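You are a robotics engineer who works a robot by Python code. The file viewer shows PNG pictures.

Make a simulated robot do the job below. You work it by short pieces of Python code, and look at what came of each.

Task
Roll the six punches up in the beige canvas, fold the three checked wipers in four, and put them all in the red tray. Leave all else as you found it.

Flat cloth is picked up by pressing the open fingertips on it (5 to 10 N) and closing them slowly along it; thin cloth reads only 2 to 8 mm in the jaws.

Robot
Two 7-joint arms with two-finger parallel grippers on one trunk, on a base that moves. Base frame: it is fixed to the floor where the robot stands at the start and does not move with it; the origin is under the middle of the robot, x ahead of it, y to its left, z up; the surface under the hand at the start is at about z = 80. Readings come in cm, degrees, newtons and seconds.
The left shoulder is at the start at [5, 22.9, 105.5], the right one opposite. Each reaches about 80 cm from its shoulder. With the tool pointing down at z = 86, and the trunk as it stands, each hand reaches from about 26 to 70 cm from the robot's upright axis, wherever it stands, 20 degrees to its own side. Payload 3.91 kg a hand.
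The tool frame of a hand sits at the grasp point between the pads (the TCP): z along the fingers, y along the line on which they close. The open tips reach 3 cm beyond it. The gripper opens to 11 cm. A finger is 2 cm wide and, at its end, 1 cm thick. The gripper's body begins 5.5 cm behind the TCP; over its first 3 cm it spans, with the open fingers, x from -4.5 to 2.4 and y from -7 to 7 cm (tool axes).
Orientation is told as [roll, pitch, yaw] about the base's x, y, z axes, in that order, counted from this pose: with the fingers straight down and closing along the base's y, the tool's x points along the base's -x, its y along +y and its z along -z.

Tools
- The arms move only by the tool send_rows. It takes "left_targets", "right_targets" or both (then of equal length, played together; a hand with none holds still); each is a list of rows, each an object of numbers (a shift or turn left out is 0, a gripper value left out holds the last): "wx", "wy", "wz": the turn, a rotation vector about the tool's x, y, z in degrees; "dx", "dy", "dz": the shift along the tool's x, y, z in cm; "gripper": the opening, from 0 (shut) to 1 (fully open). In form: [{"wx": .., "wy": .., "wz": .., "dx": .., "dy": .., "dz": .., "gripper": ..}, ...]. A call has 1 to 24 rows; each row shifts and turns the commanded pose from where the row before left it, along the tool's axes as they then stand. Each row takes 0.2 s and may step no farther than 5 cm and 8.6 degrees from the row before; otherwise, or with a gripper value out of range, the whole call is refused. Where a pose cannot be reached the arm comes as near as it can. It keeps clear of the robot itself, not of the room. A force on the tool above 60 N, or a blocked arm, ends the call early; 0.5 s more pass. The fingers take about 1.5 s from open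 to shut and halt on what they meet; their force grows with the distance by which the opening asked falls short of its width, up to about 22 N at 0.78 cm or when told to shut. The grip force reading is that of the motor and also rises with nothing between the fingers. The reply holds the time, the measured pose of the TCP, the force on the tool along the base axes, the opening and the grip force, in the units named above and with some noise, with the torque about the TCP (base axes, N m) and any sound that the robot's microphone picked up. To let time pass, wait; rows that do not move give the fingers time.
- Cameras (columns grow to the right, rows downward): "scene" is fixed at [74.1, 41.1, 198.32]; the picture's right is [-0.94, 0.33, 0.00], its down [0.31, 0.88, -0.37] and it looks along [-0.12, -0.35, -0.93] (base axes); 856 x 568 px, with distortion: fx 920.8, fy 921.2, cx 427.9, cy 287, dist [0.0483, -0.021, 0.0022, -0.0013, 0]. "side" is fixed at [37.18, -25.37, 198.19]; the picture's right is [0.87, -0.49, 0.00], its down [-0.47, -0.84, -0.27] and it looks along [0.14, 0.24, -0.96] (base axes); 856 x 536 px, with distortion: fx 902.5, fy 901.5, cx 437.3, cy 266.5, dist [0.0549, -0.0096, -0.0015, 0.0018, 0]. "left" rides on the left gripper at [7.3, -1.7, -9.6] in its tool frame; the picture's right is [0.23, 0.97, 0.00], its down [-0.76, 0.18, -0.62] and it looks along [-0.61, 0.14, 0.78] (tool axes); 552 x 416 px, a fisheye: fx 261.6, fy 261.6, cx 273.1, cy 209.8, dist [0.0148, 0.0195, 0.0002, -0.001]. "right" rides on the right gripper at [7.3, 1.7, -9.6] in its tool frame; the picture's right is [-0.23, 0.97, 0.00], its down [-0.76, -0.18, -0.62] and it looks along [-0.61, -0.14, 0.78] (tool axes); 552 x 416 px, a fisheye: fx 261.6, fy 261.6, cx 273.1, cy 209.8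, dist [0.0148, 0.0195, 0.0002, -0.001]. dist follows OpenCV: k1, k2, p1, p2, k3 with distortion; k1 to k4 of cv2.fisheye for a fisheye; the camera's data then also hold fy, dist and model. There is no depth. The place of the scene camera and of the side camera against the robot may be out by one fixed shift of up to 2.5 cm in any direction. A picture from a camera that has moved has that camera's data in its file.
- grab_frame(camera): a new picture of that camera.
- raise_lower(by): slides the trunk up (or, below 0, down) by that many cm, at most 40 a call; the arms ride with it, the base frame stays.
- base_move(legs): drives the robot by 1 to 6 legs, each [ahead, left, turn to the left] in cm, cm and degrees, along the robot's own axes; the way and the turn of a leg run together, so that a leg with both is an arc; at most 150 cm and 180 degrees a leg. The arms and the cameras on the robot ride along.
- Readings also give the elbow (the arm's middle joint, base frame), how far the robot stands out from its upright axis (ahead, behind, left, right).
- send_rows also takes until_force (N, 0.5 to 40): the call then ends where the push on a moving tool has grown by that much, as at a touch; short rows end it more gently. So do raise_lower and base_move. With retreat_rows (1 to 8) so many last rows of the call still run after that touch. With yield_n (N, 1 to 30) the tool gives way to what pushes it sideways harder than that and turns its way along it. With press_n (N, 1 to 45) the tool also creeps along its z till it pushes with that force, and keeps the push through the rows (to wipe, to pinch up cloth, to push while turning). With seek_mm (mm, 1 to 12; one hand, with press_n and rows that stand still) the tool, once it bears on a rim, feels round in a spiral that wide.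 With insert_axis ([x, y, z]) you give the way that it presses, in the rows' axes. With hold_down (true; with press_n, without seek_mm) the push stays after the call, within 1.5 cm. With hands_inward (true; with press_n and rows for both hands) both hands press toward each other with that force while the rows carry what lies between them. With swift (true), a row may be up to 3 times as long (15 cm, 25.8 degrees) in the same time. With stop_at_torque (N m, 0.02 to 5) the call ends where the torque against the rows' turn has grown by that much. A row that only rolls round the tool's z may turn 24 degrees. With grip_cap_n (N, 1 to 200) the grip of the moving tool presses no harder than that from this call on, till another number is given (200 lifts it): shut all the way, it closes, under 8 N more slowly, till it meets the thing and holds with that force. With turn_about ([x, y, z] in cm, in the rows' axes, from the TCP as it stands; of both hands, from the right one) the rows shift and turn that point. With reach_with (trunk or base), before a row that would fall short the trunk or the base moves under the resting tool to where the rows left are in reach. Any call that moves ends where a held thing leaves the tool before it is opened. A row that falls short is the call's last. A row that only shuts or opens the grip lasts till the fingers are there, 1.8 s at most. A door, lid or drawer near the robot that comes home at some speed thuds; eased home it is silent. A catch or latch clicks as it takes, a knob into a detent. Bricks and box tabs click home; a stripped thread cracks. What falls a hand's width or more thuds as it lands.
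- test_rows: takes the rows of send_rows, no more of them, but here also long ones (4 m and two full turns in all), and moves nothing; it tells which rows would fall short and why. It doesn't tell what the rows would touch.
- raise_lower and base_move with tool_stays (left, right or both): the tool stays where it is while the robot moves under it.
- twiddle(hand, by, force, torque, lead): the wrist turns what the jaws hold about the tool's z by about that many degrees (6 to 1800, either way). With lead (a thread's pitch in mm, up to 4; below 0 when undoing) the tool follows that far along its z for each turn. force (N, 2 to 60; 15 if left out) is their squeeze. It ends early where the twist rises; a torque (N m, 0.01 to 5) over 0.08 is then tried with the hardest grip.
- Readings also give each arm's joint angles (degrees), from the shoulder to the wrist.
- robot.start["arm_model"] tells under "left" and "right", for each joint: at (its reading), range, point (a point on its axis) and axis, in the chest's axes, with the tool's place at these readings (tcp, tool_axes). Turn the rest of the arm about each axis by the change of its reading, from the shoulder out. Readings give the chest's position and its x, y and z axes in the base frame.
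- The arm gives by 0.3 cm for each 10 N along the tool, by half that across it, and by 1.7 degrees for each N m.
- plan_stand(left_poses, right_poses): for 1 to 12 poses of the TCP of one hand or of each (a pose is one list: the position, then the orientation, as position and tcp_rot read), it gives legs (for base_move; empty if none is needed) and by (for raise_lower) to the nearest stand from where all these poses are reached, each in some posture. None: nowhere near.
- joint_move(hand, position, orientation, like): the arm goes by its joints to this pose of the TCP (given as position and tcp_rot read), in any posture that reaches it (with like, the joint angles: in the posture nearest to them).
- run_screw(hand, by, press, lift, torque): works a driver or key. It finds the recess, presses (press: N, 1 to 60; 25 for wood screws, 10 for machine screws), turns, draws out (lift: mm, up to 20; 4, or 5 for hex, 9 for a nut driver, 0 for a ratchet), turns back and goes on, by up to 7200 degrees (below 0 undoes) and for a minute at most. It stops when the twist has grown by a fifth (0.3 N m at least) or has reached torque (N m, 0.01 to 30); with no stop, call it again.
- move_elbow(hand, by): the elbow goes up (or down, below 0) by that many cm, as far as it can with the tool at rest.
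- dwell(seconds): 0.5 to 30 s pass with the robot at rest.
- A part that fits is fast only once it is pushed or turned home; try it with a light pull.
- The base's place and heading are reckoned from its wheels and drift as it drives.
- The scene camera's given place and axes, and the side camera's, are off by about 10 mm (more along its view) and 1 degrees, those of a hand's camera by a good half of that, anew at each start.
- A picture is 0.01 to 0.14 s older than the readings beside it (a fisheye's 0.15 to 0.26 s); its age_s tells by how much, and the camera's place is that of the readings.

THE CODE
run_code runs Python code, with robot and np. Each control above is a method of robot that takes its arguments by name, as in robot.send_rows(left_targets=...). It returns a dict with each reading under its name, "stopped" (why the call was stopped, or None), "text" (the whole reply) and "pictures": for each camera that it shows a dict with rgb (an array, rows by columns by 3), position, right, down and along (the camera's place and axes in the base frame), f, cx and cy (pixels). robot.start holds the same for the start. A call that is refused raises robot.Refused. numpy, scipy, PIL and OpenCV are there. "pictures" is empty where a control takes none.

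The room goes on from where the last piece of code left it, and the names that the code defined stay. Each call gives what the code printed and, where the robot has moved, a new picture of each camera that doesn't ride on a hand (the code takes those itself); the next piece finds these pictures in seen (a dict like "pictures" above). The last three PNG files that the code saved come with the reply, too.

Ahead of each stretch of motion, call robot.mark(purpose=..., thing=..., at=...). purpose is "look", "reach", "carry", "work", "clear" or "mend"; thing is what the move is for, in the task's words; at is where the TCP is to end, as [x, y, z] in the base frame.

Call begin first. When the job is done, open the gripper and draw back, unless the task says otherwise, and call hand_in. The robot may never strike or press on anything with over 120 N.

Request:
begin()

```text
The code runs in /workdir/runs/start0.
clock: 0.0
left_position: [52.88, 25.82, 97.11]
left_tcp_rot: [0.1, -0.1, 0.4]
left_force: [0.0, 0.0, 0.0]
left_torque: [0.0, 0.0, 0.0]
left_finger_gap: 10.99
left_gripper_force: 0.0
left_joint angles: [105.3, 42.9, -94.4, 80.7, 100.0, -97.7, 38.4]
left_elbow: [28.3, 42.51, 111.69]
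right_position: [49.07, -19.07, 103.05]
right_tcp_rot: [0.2, 0.5, -0.3]
right_force: [0.0, 0.0, 0.0]
right_torque: [0.0, 0.0, 0.0]
right_finger_gap: 10.99
right_gripper_force: 0.1
right_joint angles: [118.0, 37.0, -101.3, 85.9, -67.8, 97.7, -131.5]
right_elbow: [28.08, -40.01, 117.41]
trunk travel left (down, up): [-27.5, 22.8]
robot x, y, heading: [-0.15, 0.02, -0.1]
stands out: [58.0, 30.0, 49.0, 47.0]
chest position: [0.0, 0.0, 105.54]
chest axes: [[1.0, 0.0, 0.0], [0.0, 1.0, 0.0], [0.0, 0.0, 1.0]]
at 0 s; pictures: scene, side
```

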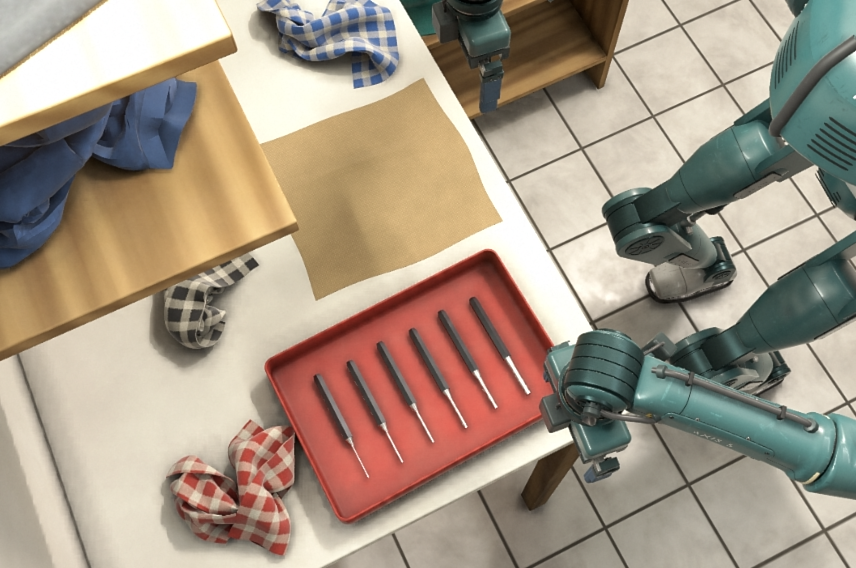

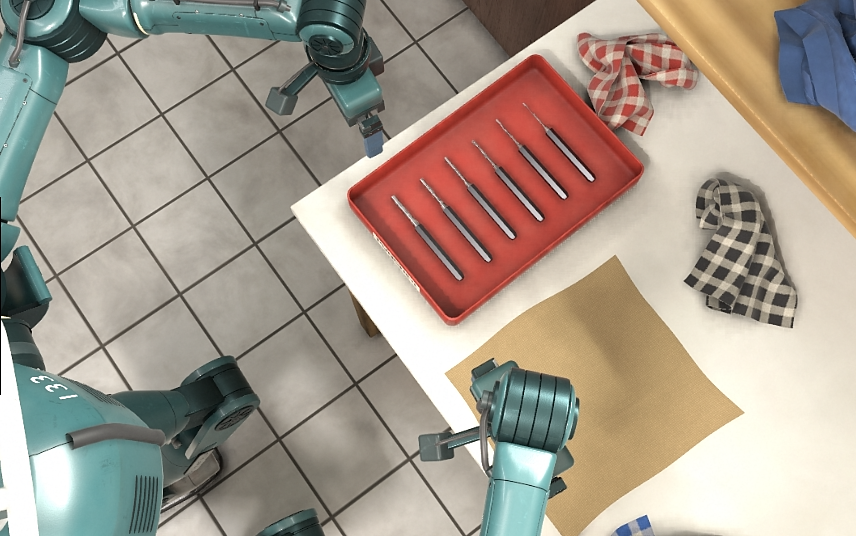

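```python
import os, json
print(robot.start.keys())
for k,v in robot.start['pictures'].items():
    print(k, {a:(b if a!='rgb' else b.shape) for a,b in v.items()})
print(robot.start['arm_model'])
print([m for m in dir(robot) if not m.startswith('_')])
print(os.listdir('.'))
from PIL import Image
L=robot.grab_frame(camera='left'); R=robot.grab_frame(camera='right')
print(L['text']); print(L.keys())
print({a:(b if a!='rgb' else b.shape) for a,b in L['pictures']['left'].items()})
Image.fromarray(L['pictures']['left']['rgb']).resize((1104,832),Image.LANCZOS).save('l.png')
Image.fromarray(R['pictures']['right']['rgb']).resize((1104,832),Image.LANCZOS).save('r.png')
```

```text
dict_keys(['stopped', 'text', 'clock', 'left_position', 'left_tcp_rot', 'left_force', 'left_torque', 'left_finger_gap', 'left_gripper_force', 'left_joint angles', 'left_elbow', 'right_position', 'right_tcp_rot', 'right_force', 'right_torque', 'right_finger_gap', 'right_gripper_force', 'right_joint angles', 'right_elbow', 'trunk travel left (down, up)', 'robot x, y, heading', 'stands out', 'chest position', 'chest axes', 'pictures', 'arm_model'])
scene {'position': array([ 74.1 ,  41.1 , 198.32]), 'right': array([-0.944,  0.33 ,  0.   ]), 'down': array([ 0.3065,  0.8768, -0.3704]), 'along': array([-0.1222, -0.3496, -0.9289]), 'f': 920.8, 'cx': 427.9, 'cy': 287.0, 'fy': 921.2, 'dist': array([ 0.0483, -0.021 ,  0.0022, -0.0013,  0.    ]), 'model': 'radial', 'age_s': 0.095, 'rgb': (568, 856, 3)}
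right {'position': array([ 41.98, -17.44, 112.74]), 'right': array([0.2305, 0.973 , 0.0027]), 'down': array([ 0.7661, -0.1832,  0.616 ]), 'along': array([ 0.6   , -0.14  , -0.7877]), 'f': 261.6, 'cx': 273.1, 'cy': 209.8, 'fy': 261.6, 'dist': array([ 0.0148,  0.0195,  0.0002, -0.001 ]), 'model': 'fisheye', 'age_s': 0.184, 'rgb': (416, 552, 3)}
left {'position': array([ 45.54,  24.  , 106.61]), 'right': array([-0.2353,  0.9719,  0.0017]), 'down': array([0.7592, 0.1827, 0.6247]), 'along': array([ 0.6068,  0.1483, -0.7808]), 'f': 261.6, 'cx': 273.1, 'cy': 209.8, 'fy': 261.6, 'dist': array([ 0.0148,  0.0195,  0.0002, -0.001 ]), 'model': 'fisheye', 'age_s': 0.209, 'rgb': (416, 552, 3)}
side {'position': array([ 37.18, -25.37, 198.19]), 'right': array([ 0.871 , -0.4914,  0.    ]), 'down': array([-0.4725, -0.8374, -0.2747]), 'along': array([ 0.135 ,  0.2393, -0.9615]), 'f': 902.5, 'cx': 437.3, 'cy': 266.5, 'fy': 901.5, 'dist': array([ 0.0549, -0.0096, -0.0015,  0.0018,  0.    ]), 'model': 'radial', 'age_s': 0.066, 'rgb': (536, 856, 3)}
{'left': {'at': [105.29, 42.86, -94.44, 80.66, 99.97, -97.73, 38.44], 'range': [[-66.0, 170.0], [-23.0, 147.0], [-147.0, 147.0], [2.0, 144.0], [-164.0, 164.0], [-115.0, 115.0], [-172.0, 172.0]], 'point': [[5.0, 16.46, 0.0], [5.0, 22.9, 0.0], [11.58, 29.23, 1.8], [28.27, 42.53, 6.2], [36.94, 38.24, 7.84], [52.86, 25.78, 10.57], [52.86, 25.79, 5.07]], 'axis': [[0.0, -1.0, 0.0], [-0.2637, 0.0, 0.9646], [-0.7071, -0.6802, -0.1933], [0.2121, 0.0567, -0.9756], [-0.7804, 0.6107, -0.1342], [-0.616, -0.7877, -0.0022], [-0.0011, -0.0019, 1.0]], 'slides': [False, False, False, False, False, False, False], 'tcp': [52.88, 25.82, -8.43], 'tool_axes': [[-1.0, -0.0072, -0.0011], [-0.0072, 1.0, 0.0019], [0.0011, 0.0019, -1.0]]}, 'right': {'at': [118.01, 37.01, -101.26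, 85.93, -67.77, 97.69, -131.53], 'range': [[-66.0, 170.0], [-23.0, 147.0], [-147.0, 147.0], [2.0, 144.0], [-164.0, 164.0], [-115.0, 115.0], [-172.0, 172.0]], 'point': [[5.0, -16.46, 0.0], [5.0, -22.9, 0.0], [11.56, -28.5, 3.49], [28.08, -39.99, 11.83], [35.75, -34.22, 13.83], [49.24, -19.15, 16.51], [49.2, -19.13, 11.01]], 'axis': [[0.0, -1.0, 0.0], [0.4696, 0.0, -0.8829], [0.705, -0.6019, 0.375], [-0.3569, 0.1559, 0.9211], [0.6614, 0.7384, 0.1313], [-0.7457, 0.6663, 0.0091], [-0.0085, 0.0042, -1.0]], 'slides': [False, False, False, False, False, False, False], 'tcp': [49.08, -19.07, -2.49], 'tool_axes': [[-1.0, 0.0044, 0.0085], [0.0044, 1.0, 0.0041], [-0.0085, 0.0042, -1.0]]}}
['Refused', 'start']
['now.json', '.link', '.new', '.mark', '.shown', 'printed.txt', 'pics']
taken
dict_keys(['stopped', 'text', 'taken', 'pictures'])
{'position': array([ 45.54,  24.  , 106.61]), 'right': array([-0.2353,  0.9719,  0.0017]), 'down': array([0.7592, 0.1827, 0.6247]), 'along': array([ 0.6068,  0.1483, -0.7808]), 'f': 261.6, 'cx': 273.1, 'cy': 209.8, 'fy': 261.6, 'dist': array([ 0.0148,  0.0195,  0.0002, -0.001 ]), 'model': 'fisheye', 'age_s': 0.209, 'rgb': (416, 552, 3)}
at 0 s; pictures: l.png, r.png
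```

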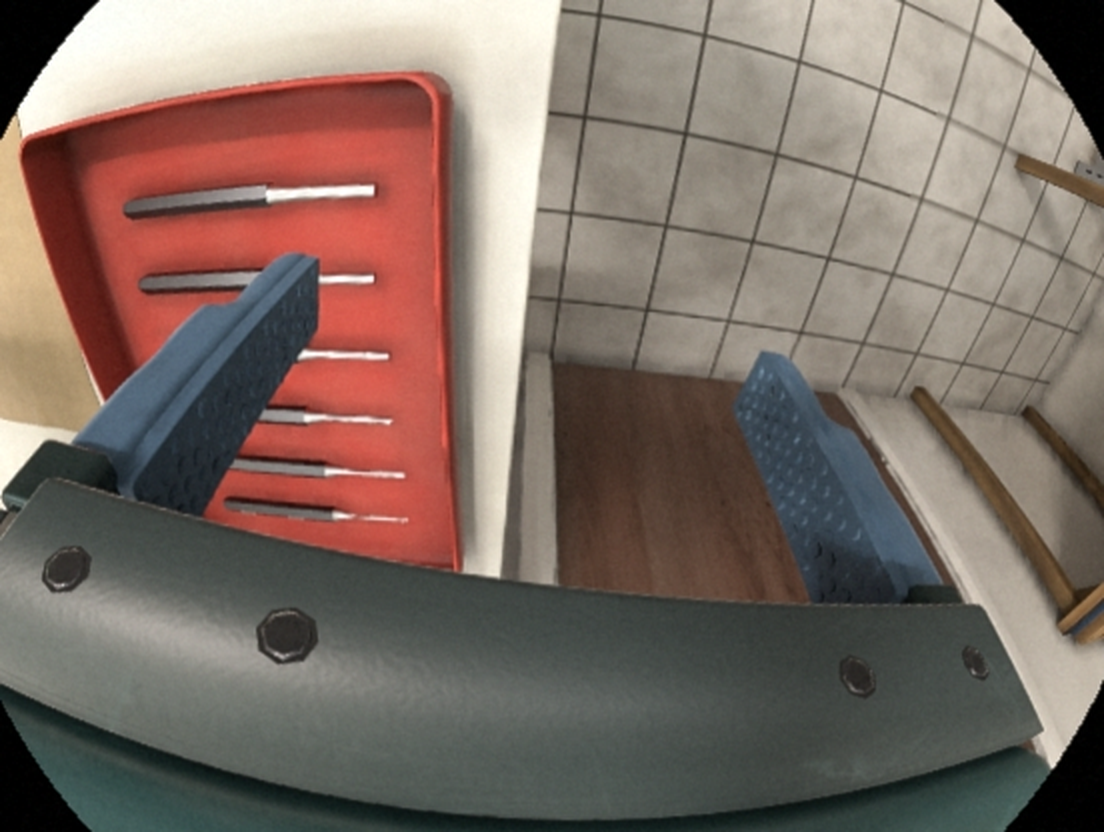

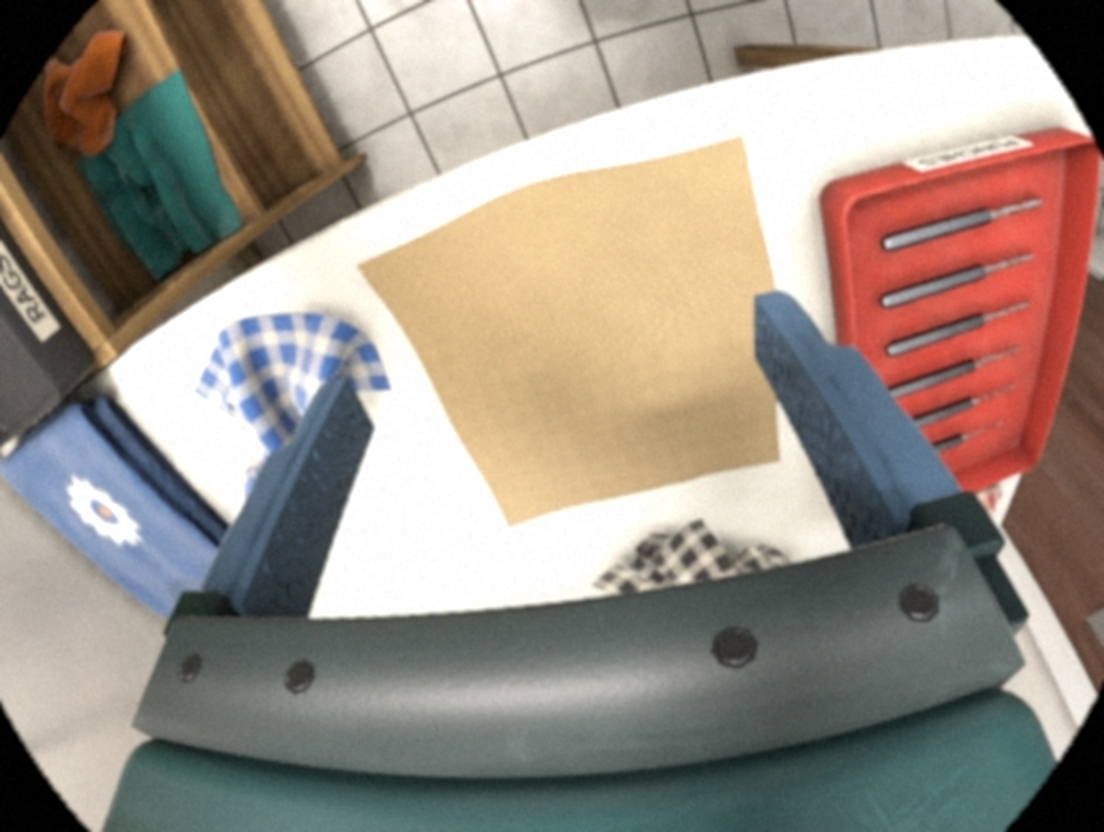

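```python
import cv2
from PIL import Image, ImageDraw
from scipy.spatial.transform import Rotation as Rot
def proj(c,P):
    P=np.asarray(P,float); sh=P.shape[:-1]; P=P.reshape(-1,3)-c['position']
    X=P@c['right'];Y=P@c['down'];Z=P@c['along']
    d=c['dist']
    if c['model']=='fisheye':
        r=np.hypot(X,Y); th=np.arctan2(r,Z); t2=th*th
        td=th*(1+d[0]*t2+d[1]*t2**2+d[2]*t2**3+d[3]*t2**4)
        x=X/np.maximum(r,1e-9)*td; y=Y/np.maximum(r,1e-9)*td
        bad=th>1.45
    else:
        x=X/Z;y=Y/Z;r2=x*x+y*y
        k=1+d[0]*r2+d[1]*r2**2+d[4]*r2**3
        x,y=x*k+2*d[2]*x*y+d[3]*(r2+2*x*x), y*k+d[2]*(r2+2*y*y)+2*d[3]*x*y
        bad=(Z<=0)|(r2>1.0)
    u=c['f']*x+c['cx'];v=c['fy']*y+c['cy']
    u[bad]=-1e4;v[bad]=-1e4
    return np.stack([u,v],-1).reshape(sh+(2,))
def ray(c,uv):
    K=np.array([[c['f'],0,c['cx']],[0,c['fy'],c['cy']],[0,0,1.]])
    p=np.array(uv,float).reshape(-1,1,2)
    if c['model']=='fisheye':
        n=cv2.fisheye.undistortPoints(p,K,np.array(c['dist'],float).reshape(4,1))
    else: n=cv2.undistortPoints(p,K,np.array(c['dist'],float))
    n=n.reshape(-1,2)
    D=n[:,:1]*c['right']+n[:,1:]*c['down']+c['along']
    return D/np.linalg.norm(D,axis=1,keepdims=True)
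def hit(c,uv,z=80):
    D=ray(c,uv); t=(z-c['position'][2])/D[:,2]
    return c['position']+D*t[:,None]
def tri(cs,uvs):
    A=np.zeros((3,3));b=np.zeros(3)
    for c,uv in zip(cs,uvs):
        d=ray(c,[uv])[0];M=np.eye(3)-np.outer(d,d);A+=M;b+=M@c['position']
    p=np.linalg.solve(A,b)
    return p,[float(np.linalg.norm(np.cross(p-c['position'],ray(c,[uv])[0]))) for c,uv in zip(cs,uvs)]
def top(c,x0=25,x1=115,y0=-65,y1=45,z=80,s=10,grid=5,fn=None):
    # picture: up=+x, left=+y
    xs=x1-(np.arange(int((x1-x0)*s))+.5)/s; ys=y1-(np.arange(int((y1-y0)*s))+.5)/s
    Y,X=np.meshgrid(ys,xs)
    uv=proj(c,np.stack([X,Y,np.full_like(X,z)],-1)).astype(np.float32)
    im=cv2.remap(c['rgb'],uv[...,0],uv[...,1],cv2.INTER_CUBIC)
    if grid:
        I=Image.fromarray(im).convert('RGBA');O=Image.new('RGBA',I.size,(0,0,0,0));d=ImageDraw.Draw(O)
        for x in np.arange(np.ceil(x0/grid)*grid,x1,grid):
            v=(x1-x)*s; d.line([(0,v),(I.size[0],v)],fill=(0,200,255,110 if x%10==0 else 50)); d.text((2,v),'%g'%x,fill=(255,0,255,255))
        for y in np.arange(np.ceil(y0/grid)*grid,y1,grid):
            u=(y1-y)*s; d.line([(u,0),(u,I.size[1])],fill=(0,200,255,110 if y%10==0 else 50)); d.text((u+1,2),'%g'%y,fill=(255,0,255,255))
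        im=np.array(Image.alpha_composite(I,O).convert('RGB'))
    if fn: Image.fromarray(im).save(fn)
    return im
S0=robot.start['pictures']
top(S0['scene'],x0=20,x1=120,y0=-70,y1=50,fn='a.png');top(S0['side'],x0=20,x1=120,y0=-70,y1=50,fn='b.png');top(S0['right'],x0=20,x1=120,y0=-70,y1=50,fn='c.png');
```

```text
at 0 s; pictures: a.png, b.png, c.png
```

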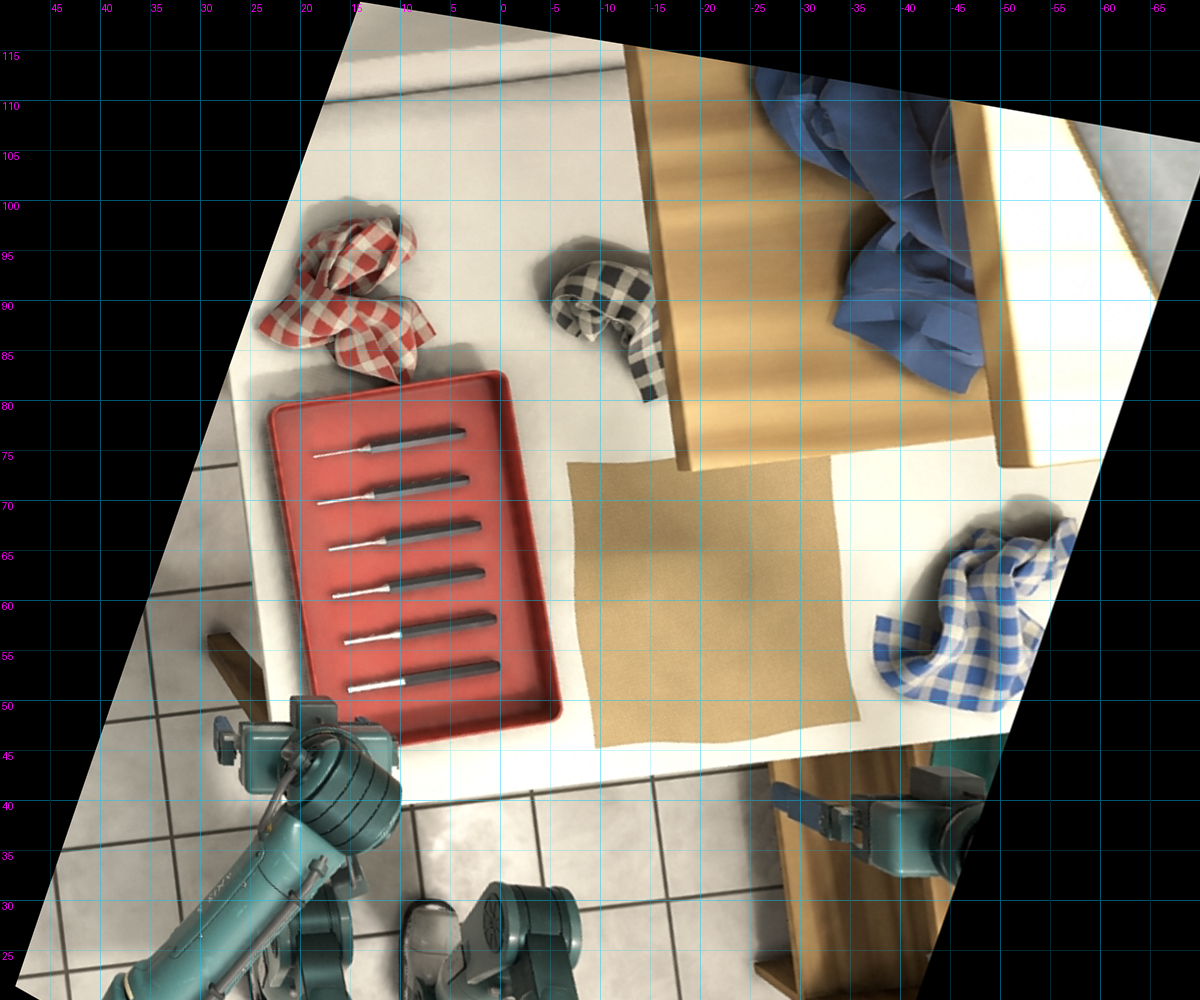

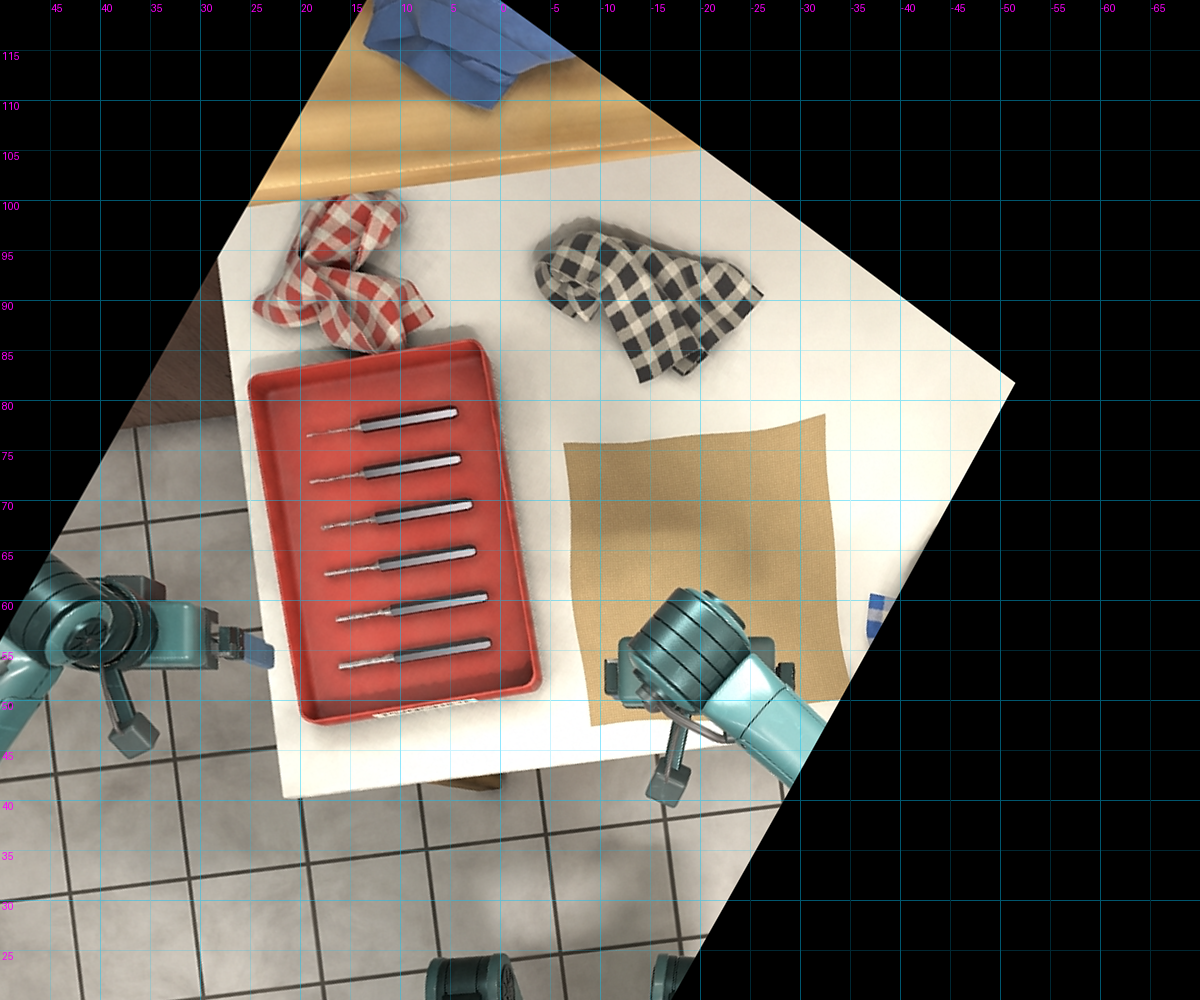

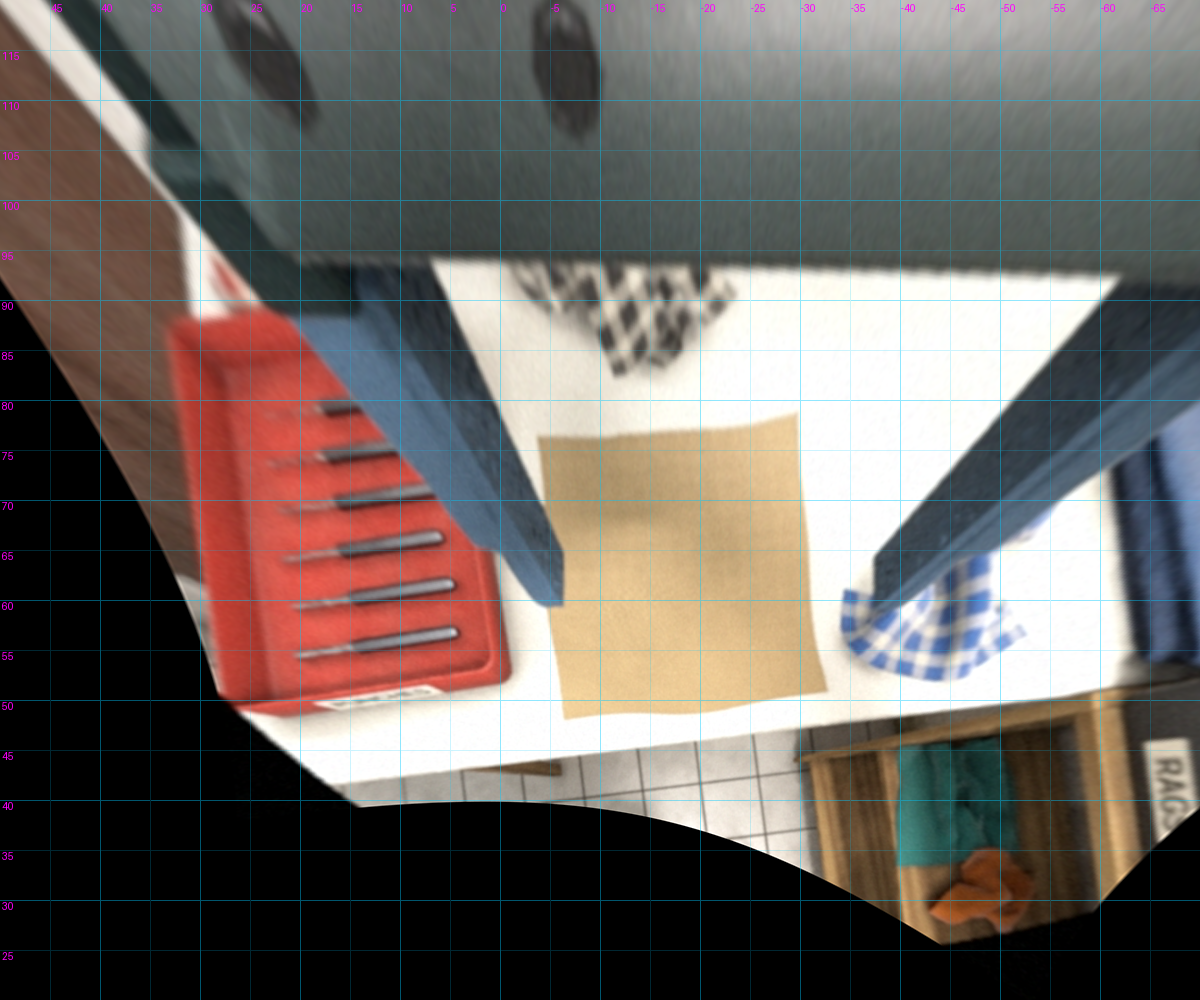

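```python
sc,sd=S0['scene'],S0['side']
def crop(c,u0,v0,u1,v1,k,fn,step=20):
    im=Image.fromarray(c['rgb']).crop((u0,v0,u1,v1)).resize((int((u1-u0)*k),int((v1-v0)*k)),Image.BICUBIC)
    if step:
        d=ImageDraw.Draw(im)
        for u in range((u0//step+1)*step,u1,step):
            x=(u-u0+.5)*k; d.line([(x,0),(x,8)],fill=(255,0,255)); d.text((x+2,8),str(u),fill=(255,0,255))
        for v in range((v0//step+1)*step,v1,step):
            y=(v-v0+.5)*k; d.line([(0,y),(8,y)],fill=(255,0,255)); d.text((10,y-5),str(v),fill=(255,0,255))
    if fn: im.save(fn)
    return im
print('cart foot',hit(sc,[(600,88),(475,118)],0))
print('bench leg foot',hit(sc,[(530,510)],0),hit(sd,[(372,337)],0))
print('robot toes',hit(sc,[(648,285)],3),hit(sd,[(222,470)],3))
for z in (35,45,55): print('knee',z,hit(sc,[(605,220)],z),hit(sd,[(258,395)],z))
for z in (120,125,130,135):
    print('shelf',z,hit(sc,[(298,233),(220,62),(0,358)],z).round(1).tolist(),hit(sd,[(640,0),(856,238)],z).round(1).tolist())
rc=S0['right']
for z in (60,70,80,90): print('cart top',z,hit(rc,[(52,178),(0,85)],z).round(1).tolist())
print('cart foot rc',hit(rc,[(181,79)],0))
crop(sc,140,230,380,568,3.5,'a.png');crop(sd,560,10,820,340,3.5,'b.png');crop(sc,230,0,430,110,6,'c.png');
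```

```text
cart foot [[-11.02766462 -70.35823999   0.        ]
 [ 21.88018549 -72.57874279   0.        ]]
bench leg foot [[44.35895131 21.25736429  0.        ]] [[44.23976904 16.84281059  0.        ]]
robot toes [[  0.82628382 -16.32809754   3.        ]] [[3.15827068 6.62999955 3.        ]]
knee 35 [[ 15.08951409 -22.26891903  35.        ]] [[20.05130698 10.11676084 35.        ]]
knee 45 [[ 18.70269593 -18.38887255  45.        ]] [[21.10092356  7.94219372 45.        ]]
knee 55 [[ 22.31587778 -14.50882608  55.        ]] [[22.15054014  5.7676266  55.        ]]
shelf 120 [[73.5, 2.5, 120.0], [75.5, -18.4, 120.0], [101.5, 5.5, 120.0]] [[78.6, 7.9, 120.0], [82.2, -22.1, 120.0]]
shelf 125 [[73.5, 4.9, 125.0], [75.4, -14.6, 125.0], [99.7, 7.8, 125.0]] [[76.0, 5.8, 125.0], [79.3, -22.3, 125.0]]
shelf 130 [[73.6, 7.4, 130.0], [75.3, -10.8, 130.0], [98.0, 10.1, 130.0]] [[73.3, 3.7, 130.0], [76.4, -22.5, 130.0]]
shelf 135 [[73.6, 9.9, 135.0], [75.3, -7.0, 135.0], [96.2, 12.3, 135.0]] [[70.7, 1.5, 135.0], [73.5, -22.7, 135.0]]
cart top 60 [[55.4, -87.5, 60.0], [24.3, -87.7, 60.0]]
cart top 70 [[52.8, -74.2, 70.0], [27.6, -74.4, 70.0]]
cart top 80 [[50.3, -60.9, 80.0], [31.0, -61.1, 80.0]]
cart top 90 [[47.8, -47.7, 90.0], [34.3, -47.7, 90.0]]
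cart foot rc [[ 49.23677877 -59.51088357   0.        ]]
at 0 s; pictures: a.png, b.png, c.png
```

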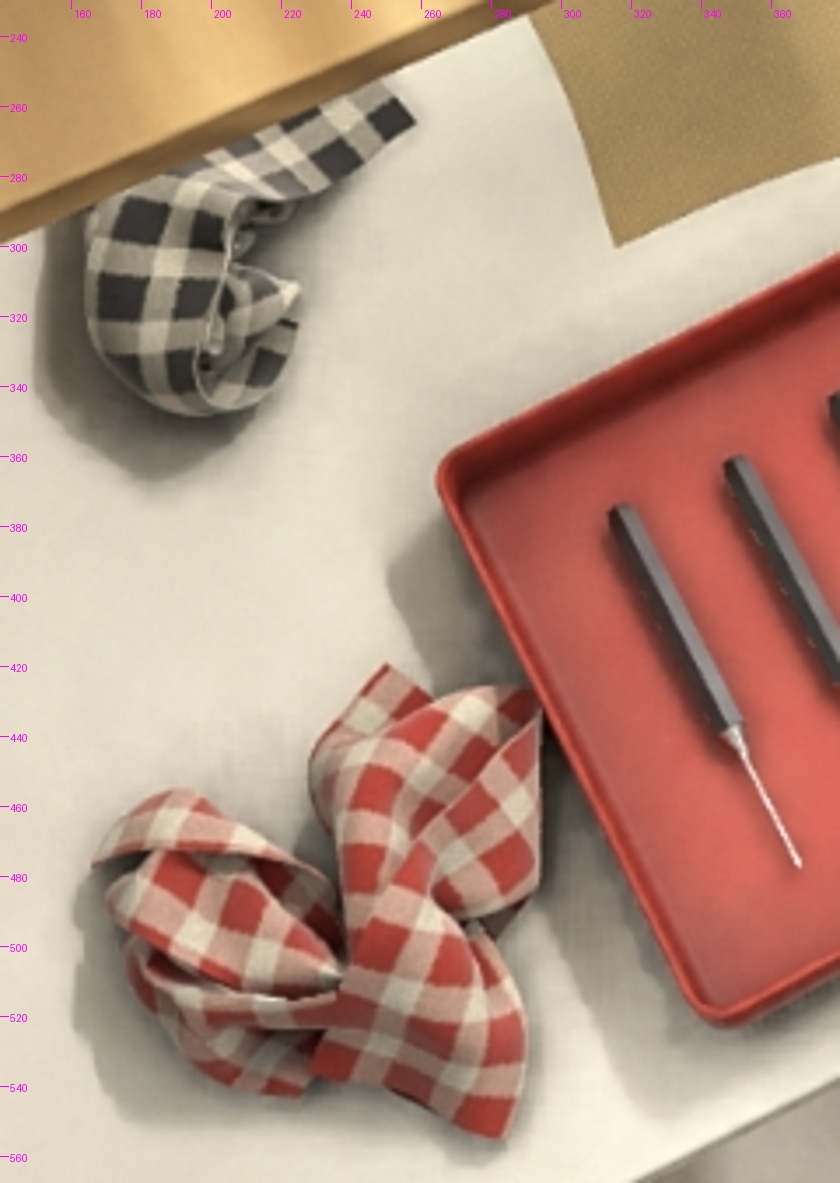

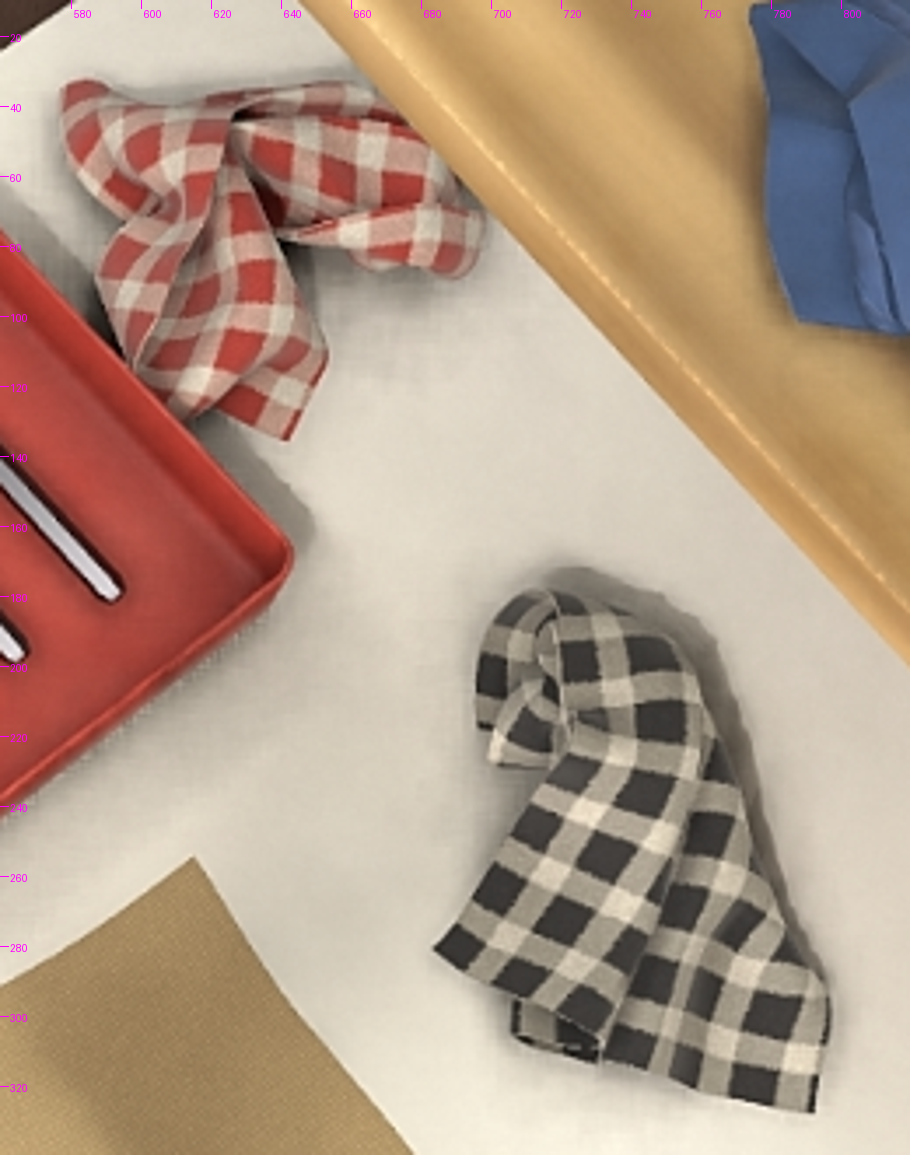

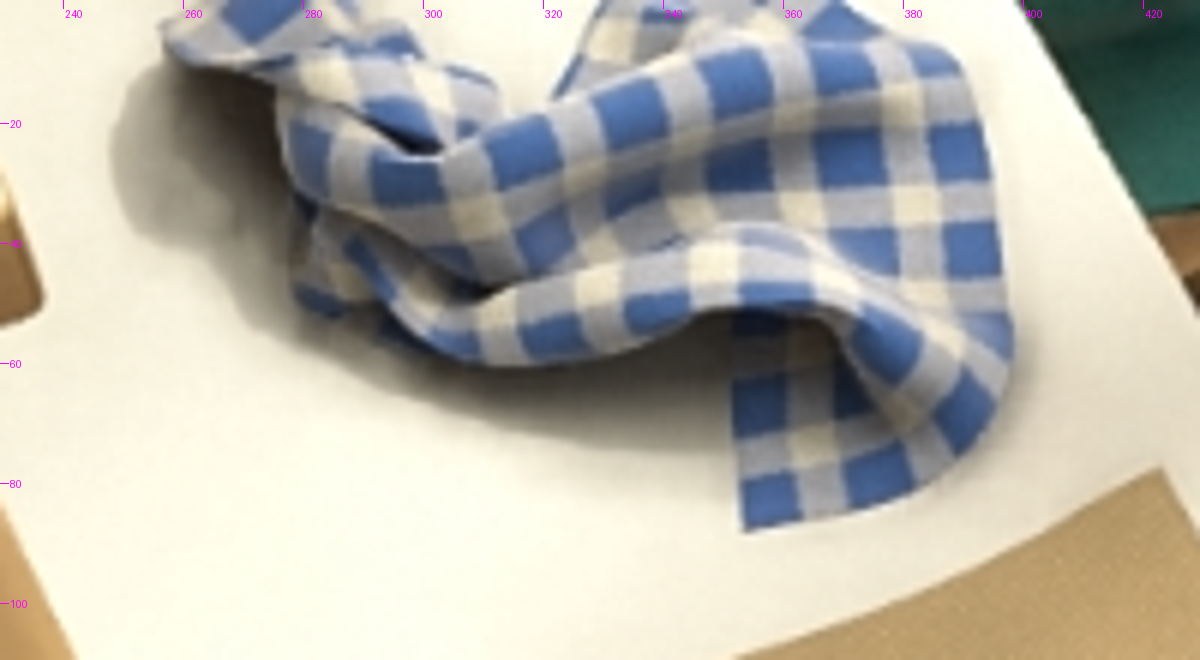

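```python
from scipy.optimize import least_squares
from scipy.spatial.transform import Slerp
R0=np.diag([-1.,1,-1])
def RM(rpy): return Rot.from_euler('xyz',rpy,degrees=True).as_matrix()@R0
def RPY(R): return Rot.from_matrix(R@R0.T).as_euler('xyz',degrees=True)
def rv(ax,deg): 
    ax=np.array(ax,float); return Rot.from_rotvec(ax/np.linalg.norm(ax)*np.radians(deg)).as_matrix()
AM=robot.start['arm_model']
def fk(h,q,pts=False):
    m=AM[h];R=np.eye(3);t=np.zeros(3);P=[]
    for i in range(7):
        p=np.array(m['point'][i]);P.append(R@p+t)
        Ri=rv(m['axis'][i],q[i]-m['at'][i])
        t=R@(p-Ri@p)+t;R=R@Ri
    p=R@np.array(m['tcp'])+t; Rt=R@np.array(m['tool_axes']).T
    return (p,Rt,np.array(P)) if pts else (p,Rt)
def ik(h,p,R,q0,chest,w=0.01):
    m=AM[h];lo,hi=np.array(m['range']).T
    q0=np.clip(q0,lo+.5,hi-.5)
    def f(q):
        a,b=fk(h,q); return np.r_[a+chest-p,Rot.from_matrix(b@R.T).as_rotvec()*30,w*(q-q0)]
    r=least_squares(f,q0,bounds=(lo,hi),max_nfev=60)
    return r.x,np.linalg.norm(r.fun[:3]),np.degrees(np.linalg.norm(r.fun[3:6])/30)
qs={h:np.array(robot.start[h+'_joint angles']) for h in('left','right')}
tests=[('left',(55,10,83.3),(0,0,-81)),('left',(79,13,83.3),(0,0,-81)),('left',(58,-18,84),(0,0,-83)),('left',(51,-9,83),(0,0,-83)),('right',(53,-29,83),(0,0,-83)),
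('left',(75,-7,83),(0,0,-83)),('right',(77,-27,83),(0,0,-83)),('left',(84,-13,83),(0,-15,0)),('right',(89,-22,83),(0,-25,0)),('left',(88,10,83),(0,-25,0)),('left',(55,-8,112),(0,0,0)),('right',(55,-32,112),(0,0,0)),('right',(56,-52,83),(0,0,0)),('left',(58,-36,83),(0,0,0)),('left',(66,14,86),(0,0,7))]
for B in [(17,-13),(21,-13)]:
    print(B)
    for h,p,o in tests:
        q,e,a=ik(h,np.array(p),RM(o),qs[h],np.array([B[0],B[1],105.5]))
        print(h,p,o,q.round(0),round(e,1),round(a,1))
```

```text
(17, -13)
left (55, 10, 83.3) (0, 0, -81) [  95.   59. -102.  122.   88.  -82.  -18.] 0.0 0.0
left (79, 13, 83.3) (0, 0, -81) [ 90.  27. -97.  49.  94. -84. -59.] 0.0 0.1
left (58, -18, 84) (0, 0, -83) [ 92.   7. -96.  91.  92. -84.   1.] 0.0 0.0
left (51, -9, 83) (0, 0, -83) [ 92.  24. -99. 118.  88. -82.  11.] 0.0 0.0
right (53, -29, 83) (0, 0, -83) [ 102.   46. -110.  124.  -90.   76.  -20.] 0.0 0.1
left (75, -7, 83) (0, 0, -83) [ 90.  10. -97.  56.  94. -84. -37.] 0.0 0.0
right (77, -27, 83) (0, 0, -83) [  97.   16. -112.   56.  -73.   77.  -61.] 0.0 0.0
left (84, -13, 83) (0, -15, 0) [  87.  -16. -101.   13.   92.  -71.   30.] 0.4 0.5
right (89, -22, 83) (0, -25, 0) [  89.   -3. -111.   22.  -83.   59. -152.] 0.1 0.1
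left (88, 10, 83) (0, -25, 0) [ 88.  21. -99.  43.  85. -59.  26.] 0.0 0.0
left (55, -8, 112) (0, 0, 0) [ 125.   22.  -86.   92.  124. -104.   75.] 0.0 0.0
right (55, -32, 112) (0, 0, 0) [ 132.   44.  -95.  101.  -55.  107. -119.] 0.0 0.0
right (56, -52, 83) (0, 0, 0) [ 106.   79. -115.  111.  -90.   81. -148.] 0.0 0.0
left (58, -36, 83) (0, 0, 0) [ 85. -23. -90.  56.  85. -86.  79.] 2.1 2.6
left (66, 14, 86) (0, 0, 7) [ 96.  51. -99.  95.  93. -85.  50.] 0.0 0.0
(21, -13)
left (55, 10, 83.3) (0, 0, -81) [  95.   63. -103.  130.   86.  -82.  -14.] 0.0 0.0
left (79, 13, 83.3) (0, 0, -81) [ 91.  36. -98.  67.  93. -84. -50.] 0.0 0.0
left (58, -18, 84) (0, 0, -83) [ 92.   7. -96.  99.  91. -84.   9.] 0.0 0.0
left (51, -9, 83) (0, 0, -83) [ 92.  24. -99. 125.  86. -83.  19.] 0.0 0.0
right (53, -29, 83) (0, 0, -83) [ 100.   48. -109.  133.  -93.   77.  -14.] 0.0 0.1
left (75, -7, 83) (0, 0, -83) [ 90.  16. -97.  71.  93. -83. -28.] 0.0 0.0
right (77, -27, 83) (0, 0, -83) [ 100.   23. -114.   71.  -75.   74.  -52.] 0.0 0.0
left (84, -13, 83) (0, -15, 0) [  90.   -2. -100.   45.   86.  -72.   48.] 0.0 0.0
right (89, -22, 83) (0, -25, 0) [  94.    9. -111.   50.  -92.   58. -134.] 0.0 0.0
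left (88, 10, 83) (0, -25, 0) [ 89.  30. -99.  63.  79. -60.  37.] 0.0 0.0
left (55, -8, 112) (0, 0, 0) [ 128.   24.  -86.   99.  128. -102.   81.] 0.0 0.0
right (55, -32, 112) (0, 0, 0) [ 135.   47.  -94.  109.  -51.  107. -114.] 0.0 0.0
right (56, -52, 83) (0, 0, 0) [ 106.   86. -114.  119.  -93.   83. -147.] 0.0 0.0
left (58, -36, 83) (0, 0, 0) [ 84. -23. -90.  63.  84. -87.  86.] 1.6 1.9
left (66, 14, 86) (0, 0, 7) [ 97.  57. -99. 105.  93. -85.  55.] 0.0 0.0
at 0 s; pictures: none, as the robot has not moved
```

```python
LOG=[]
def shots(cams=('scene','side','left','right')):
    out={}
    for c in cams: out[c]=robot.grab_frame(camera=c)['pictures'][c]
    return out
robot.mark(purpose='reach',thing='punches in the red tray',at=[72,12,97])
st=robot.base_move(legs=[[19,-14,0]])
print(st['text'])
S1=shots()
Image.fromarray(S1['left']['rgb']).resize((1104,832),Image.LANCZOS).save('l.png')
Image.fromarray(S1['right']['rgb']).resize((1104,832),Image.LANCZOS).save('r.png')
```

```text
clock: 2.0
left_position: [71.75, 11.28, 97.13]
left_tcp_rot: [0.1, -0.1, 0.6]
left_force: [0.0, -0.1, -0.1]
left_torque: [0.02, 0.02, 0.0]
left_finger_gap: 10.99
left_gripper_force: 0.1
left_joint angles: [105.3, 42.8, -94.4, 80.6, 100.0, -97.8, 38.4]
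left_elbow: [47.1, 27.9, 111.72]
right_position: [68.03, -33.63, 103.08]
right_tcp_rot: [0.2, 0.5, -0.1]
right_force: [0.0, 0.2, 0.0]
right_torque: [-0.03, 0.0, 0.0]
right_finger_gap: 10.99
right_gripper_force: 0.1
right_joint angles: [118.0, 37.0, -101.2, 85.9, -67.7, 97.7, -131.5]
right_elbow: [47.11, -54.59, 117.4]
trunk travel left (down, up): [-27.5, 22.8]
robot x, y, heading: [18.89, -14.04, 0.1]
stands out: [58.0, 30.0, 49.0, 47.0]
chest position: [18.91, -14.67, 105.55]
chest axes: [[1.0, 0.0023, 0.0004], [-0.0023, 1.0, -0.0003], [-0.0004, 0.0003, 1.0]]
at 2 s; pictures: scene, side, l.png, r.png
```

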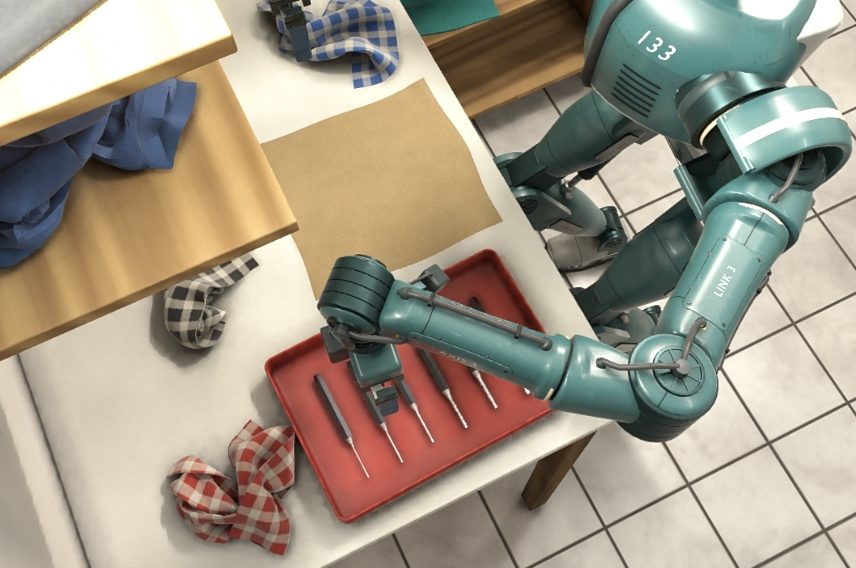

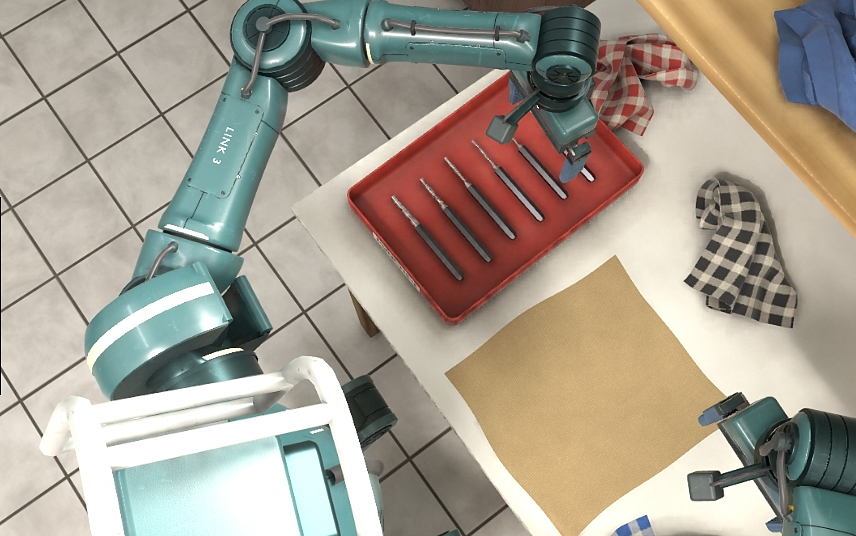

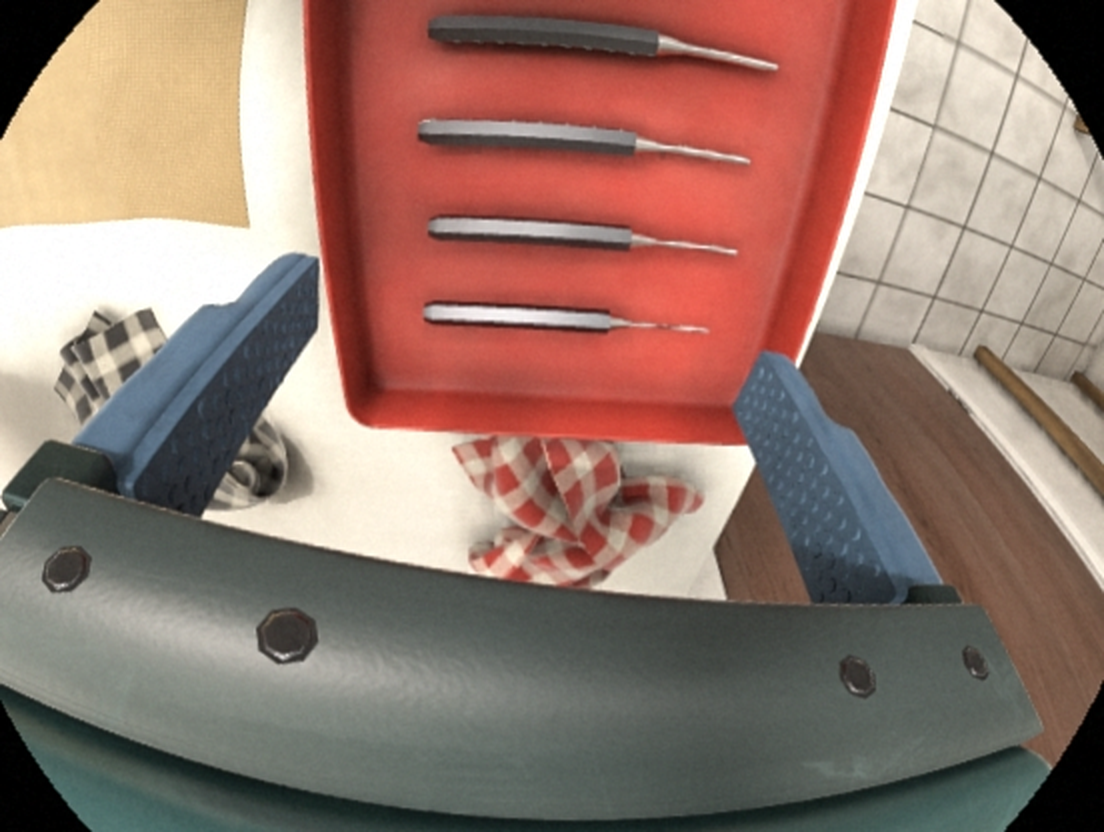

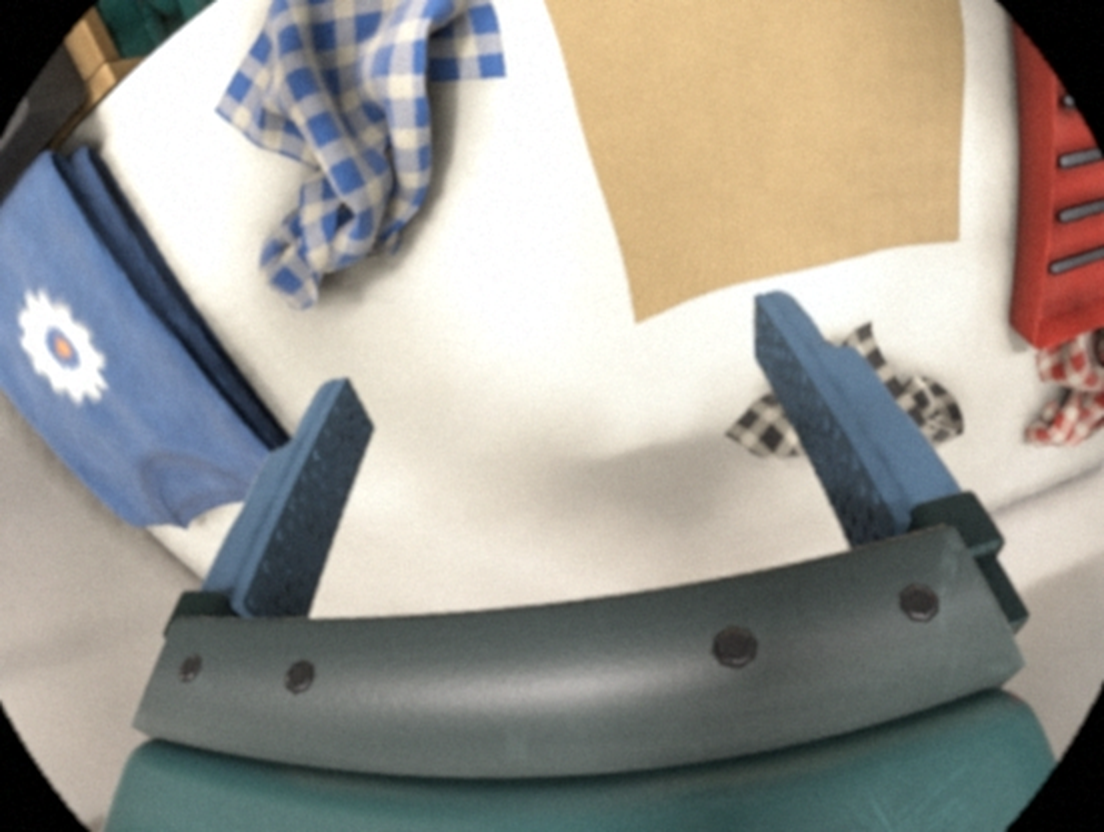

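```python
def toolpose(st,h): return np.array(st[h+'_position'],float),RM(st[h+'_tcp_rot'])
for h in('left','right'):
    p,R=toolpose(st,h)
    pts=np.array([[sx,sy*5.5,3] for sy in(-1,1) for sx in(1,-1)])
    print(h,(proj(S1[h],p+pts@R.T)*2+.5).round(0).tolist())
crop(sc,290,280,560,500,4.5,'a.png');crop(sd,370,80,630,300,4.5,'b.png');
im=Image.new('RGB',(1200,1000))
im.paste(crop(S1['left'],110,110,210,190,6,None,10),(0,0));im.paste(crop(S1['left'],340,160,440,240,6,None,10),(600,0))
im.paste(crop(S1['right'],120,170,220,250,6,None,10),(0,500));im.paste(crop(S1['right'],350,130,450,210,6,None,10),(600,500));im.save('c.png')
```

```text
left [[356.0, 285.0], [353.0, 347.0], [737.0, 363.0], [710.0, 415.0]]
right [[357.0, 356.0], [383.0, 409.0], [739.0, 277.0], [741.0, 340.0]]
at 2 s; pictures: a.png, b.png, c.png
```

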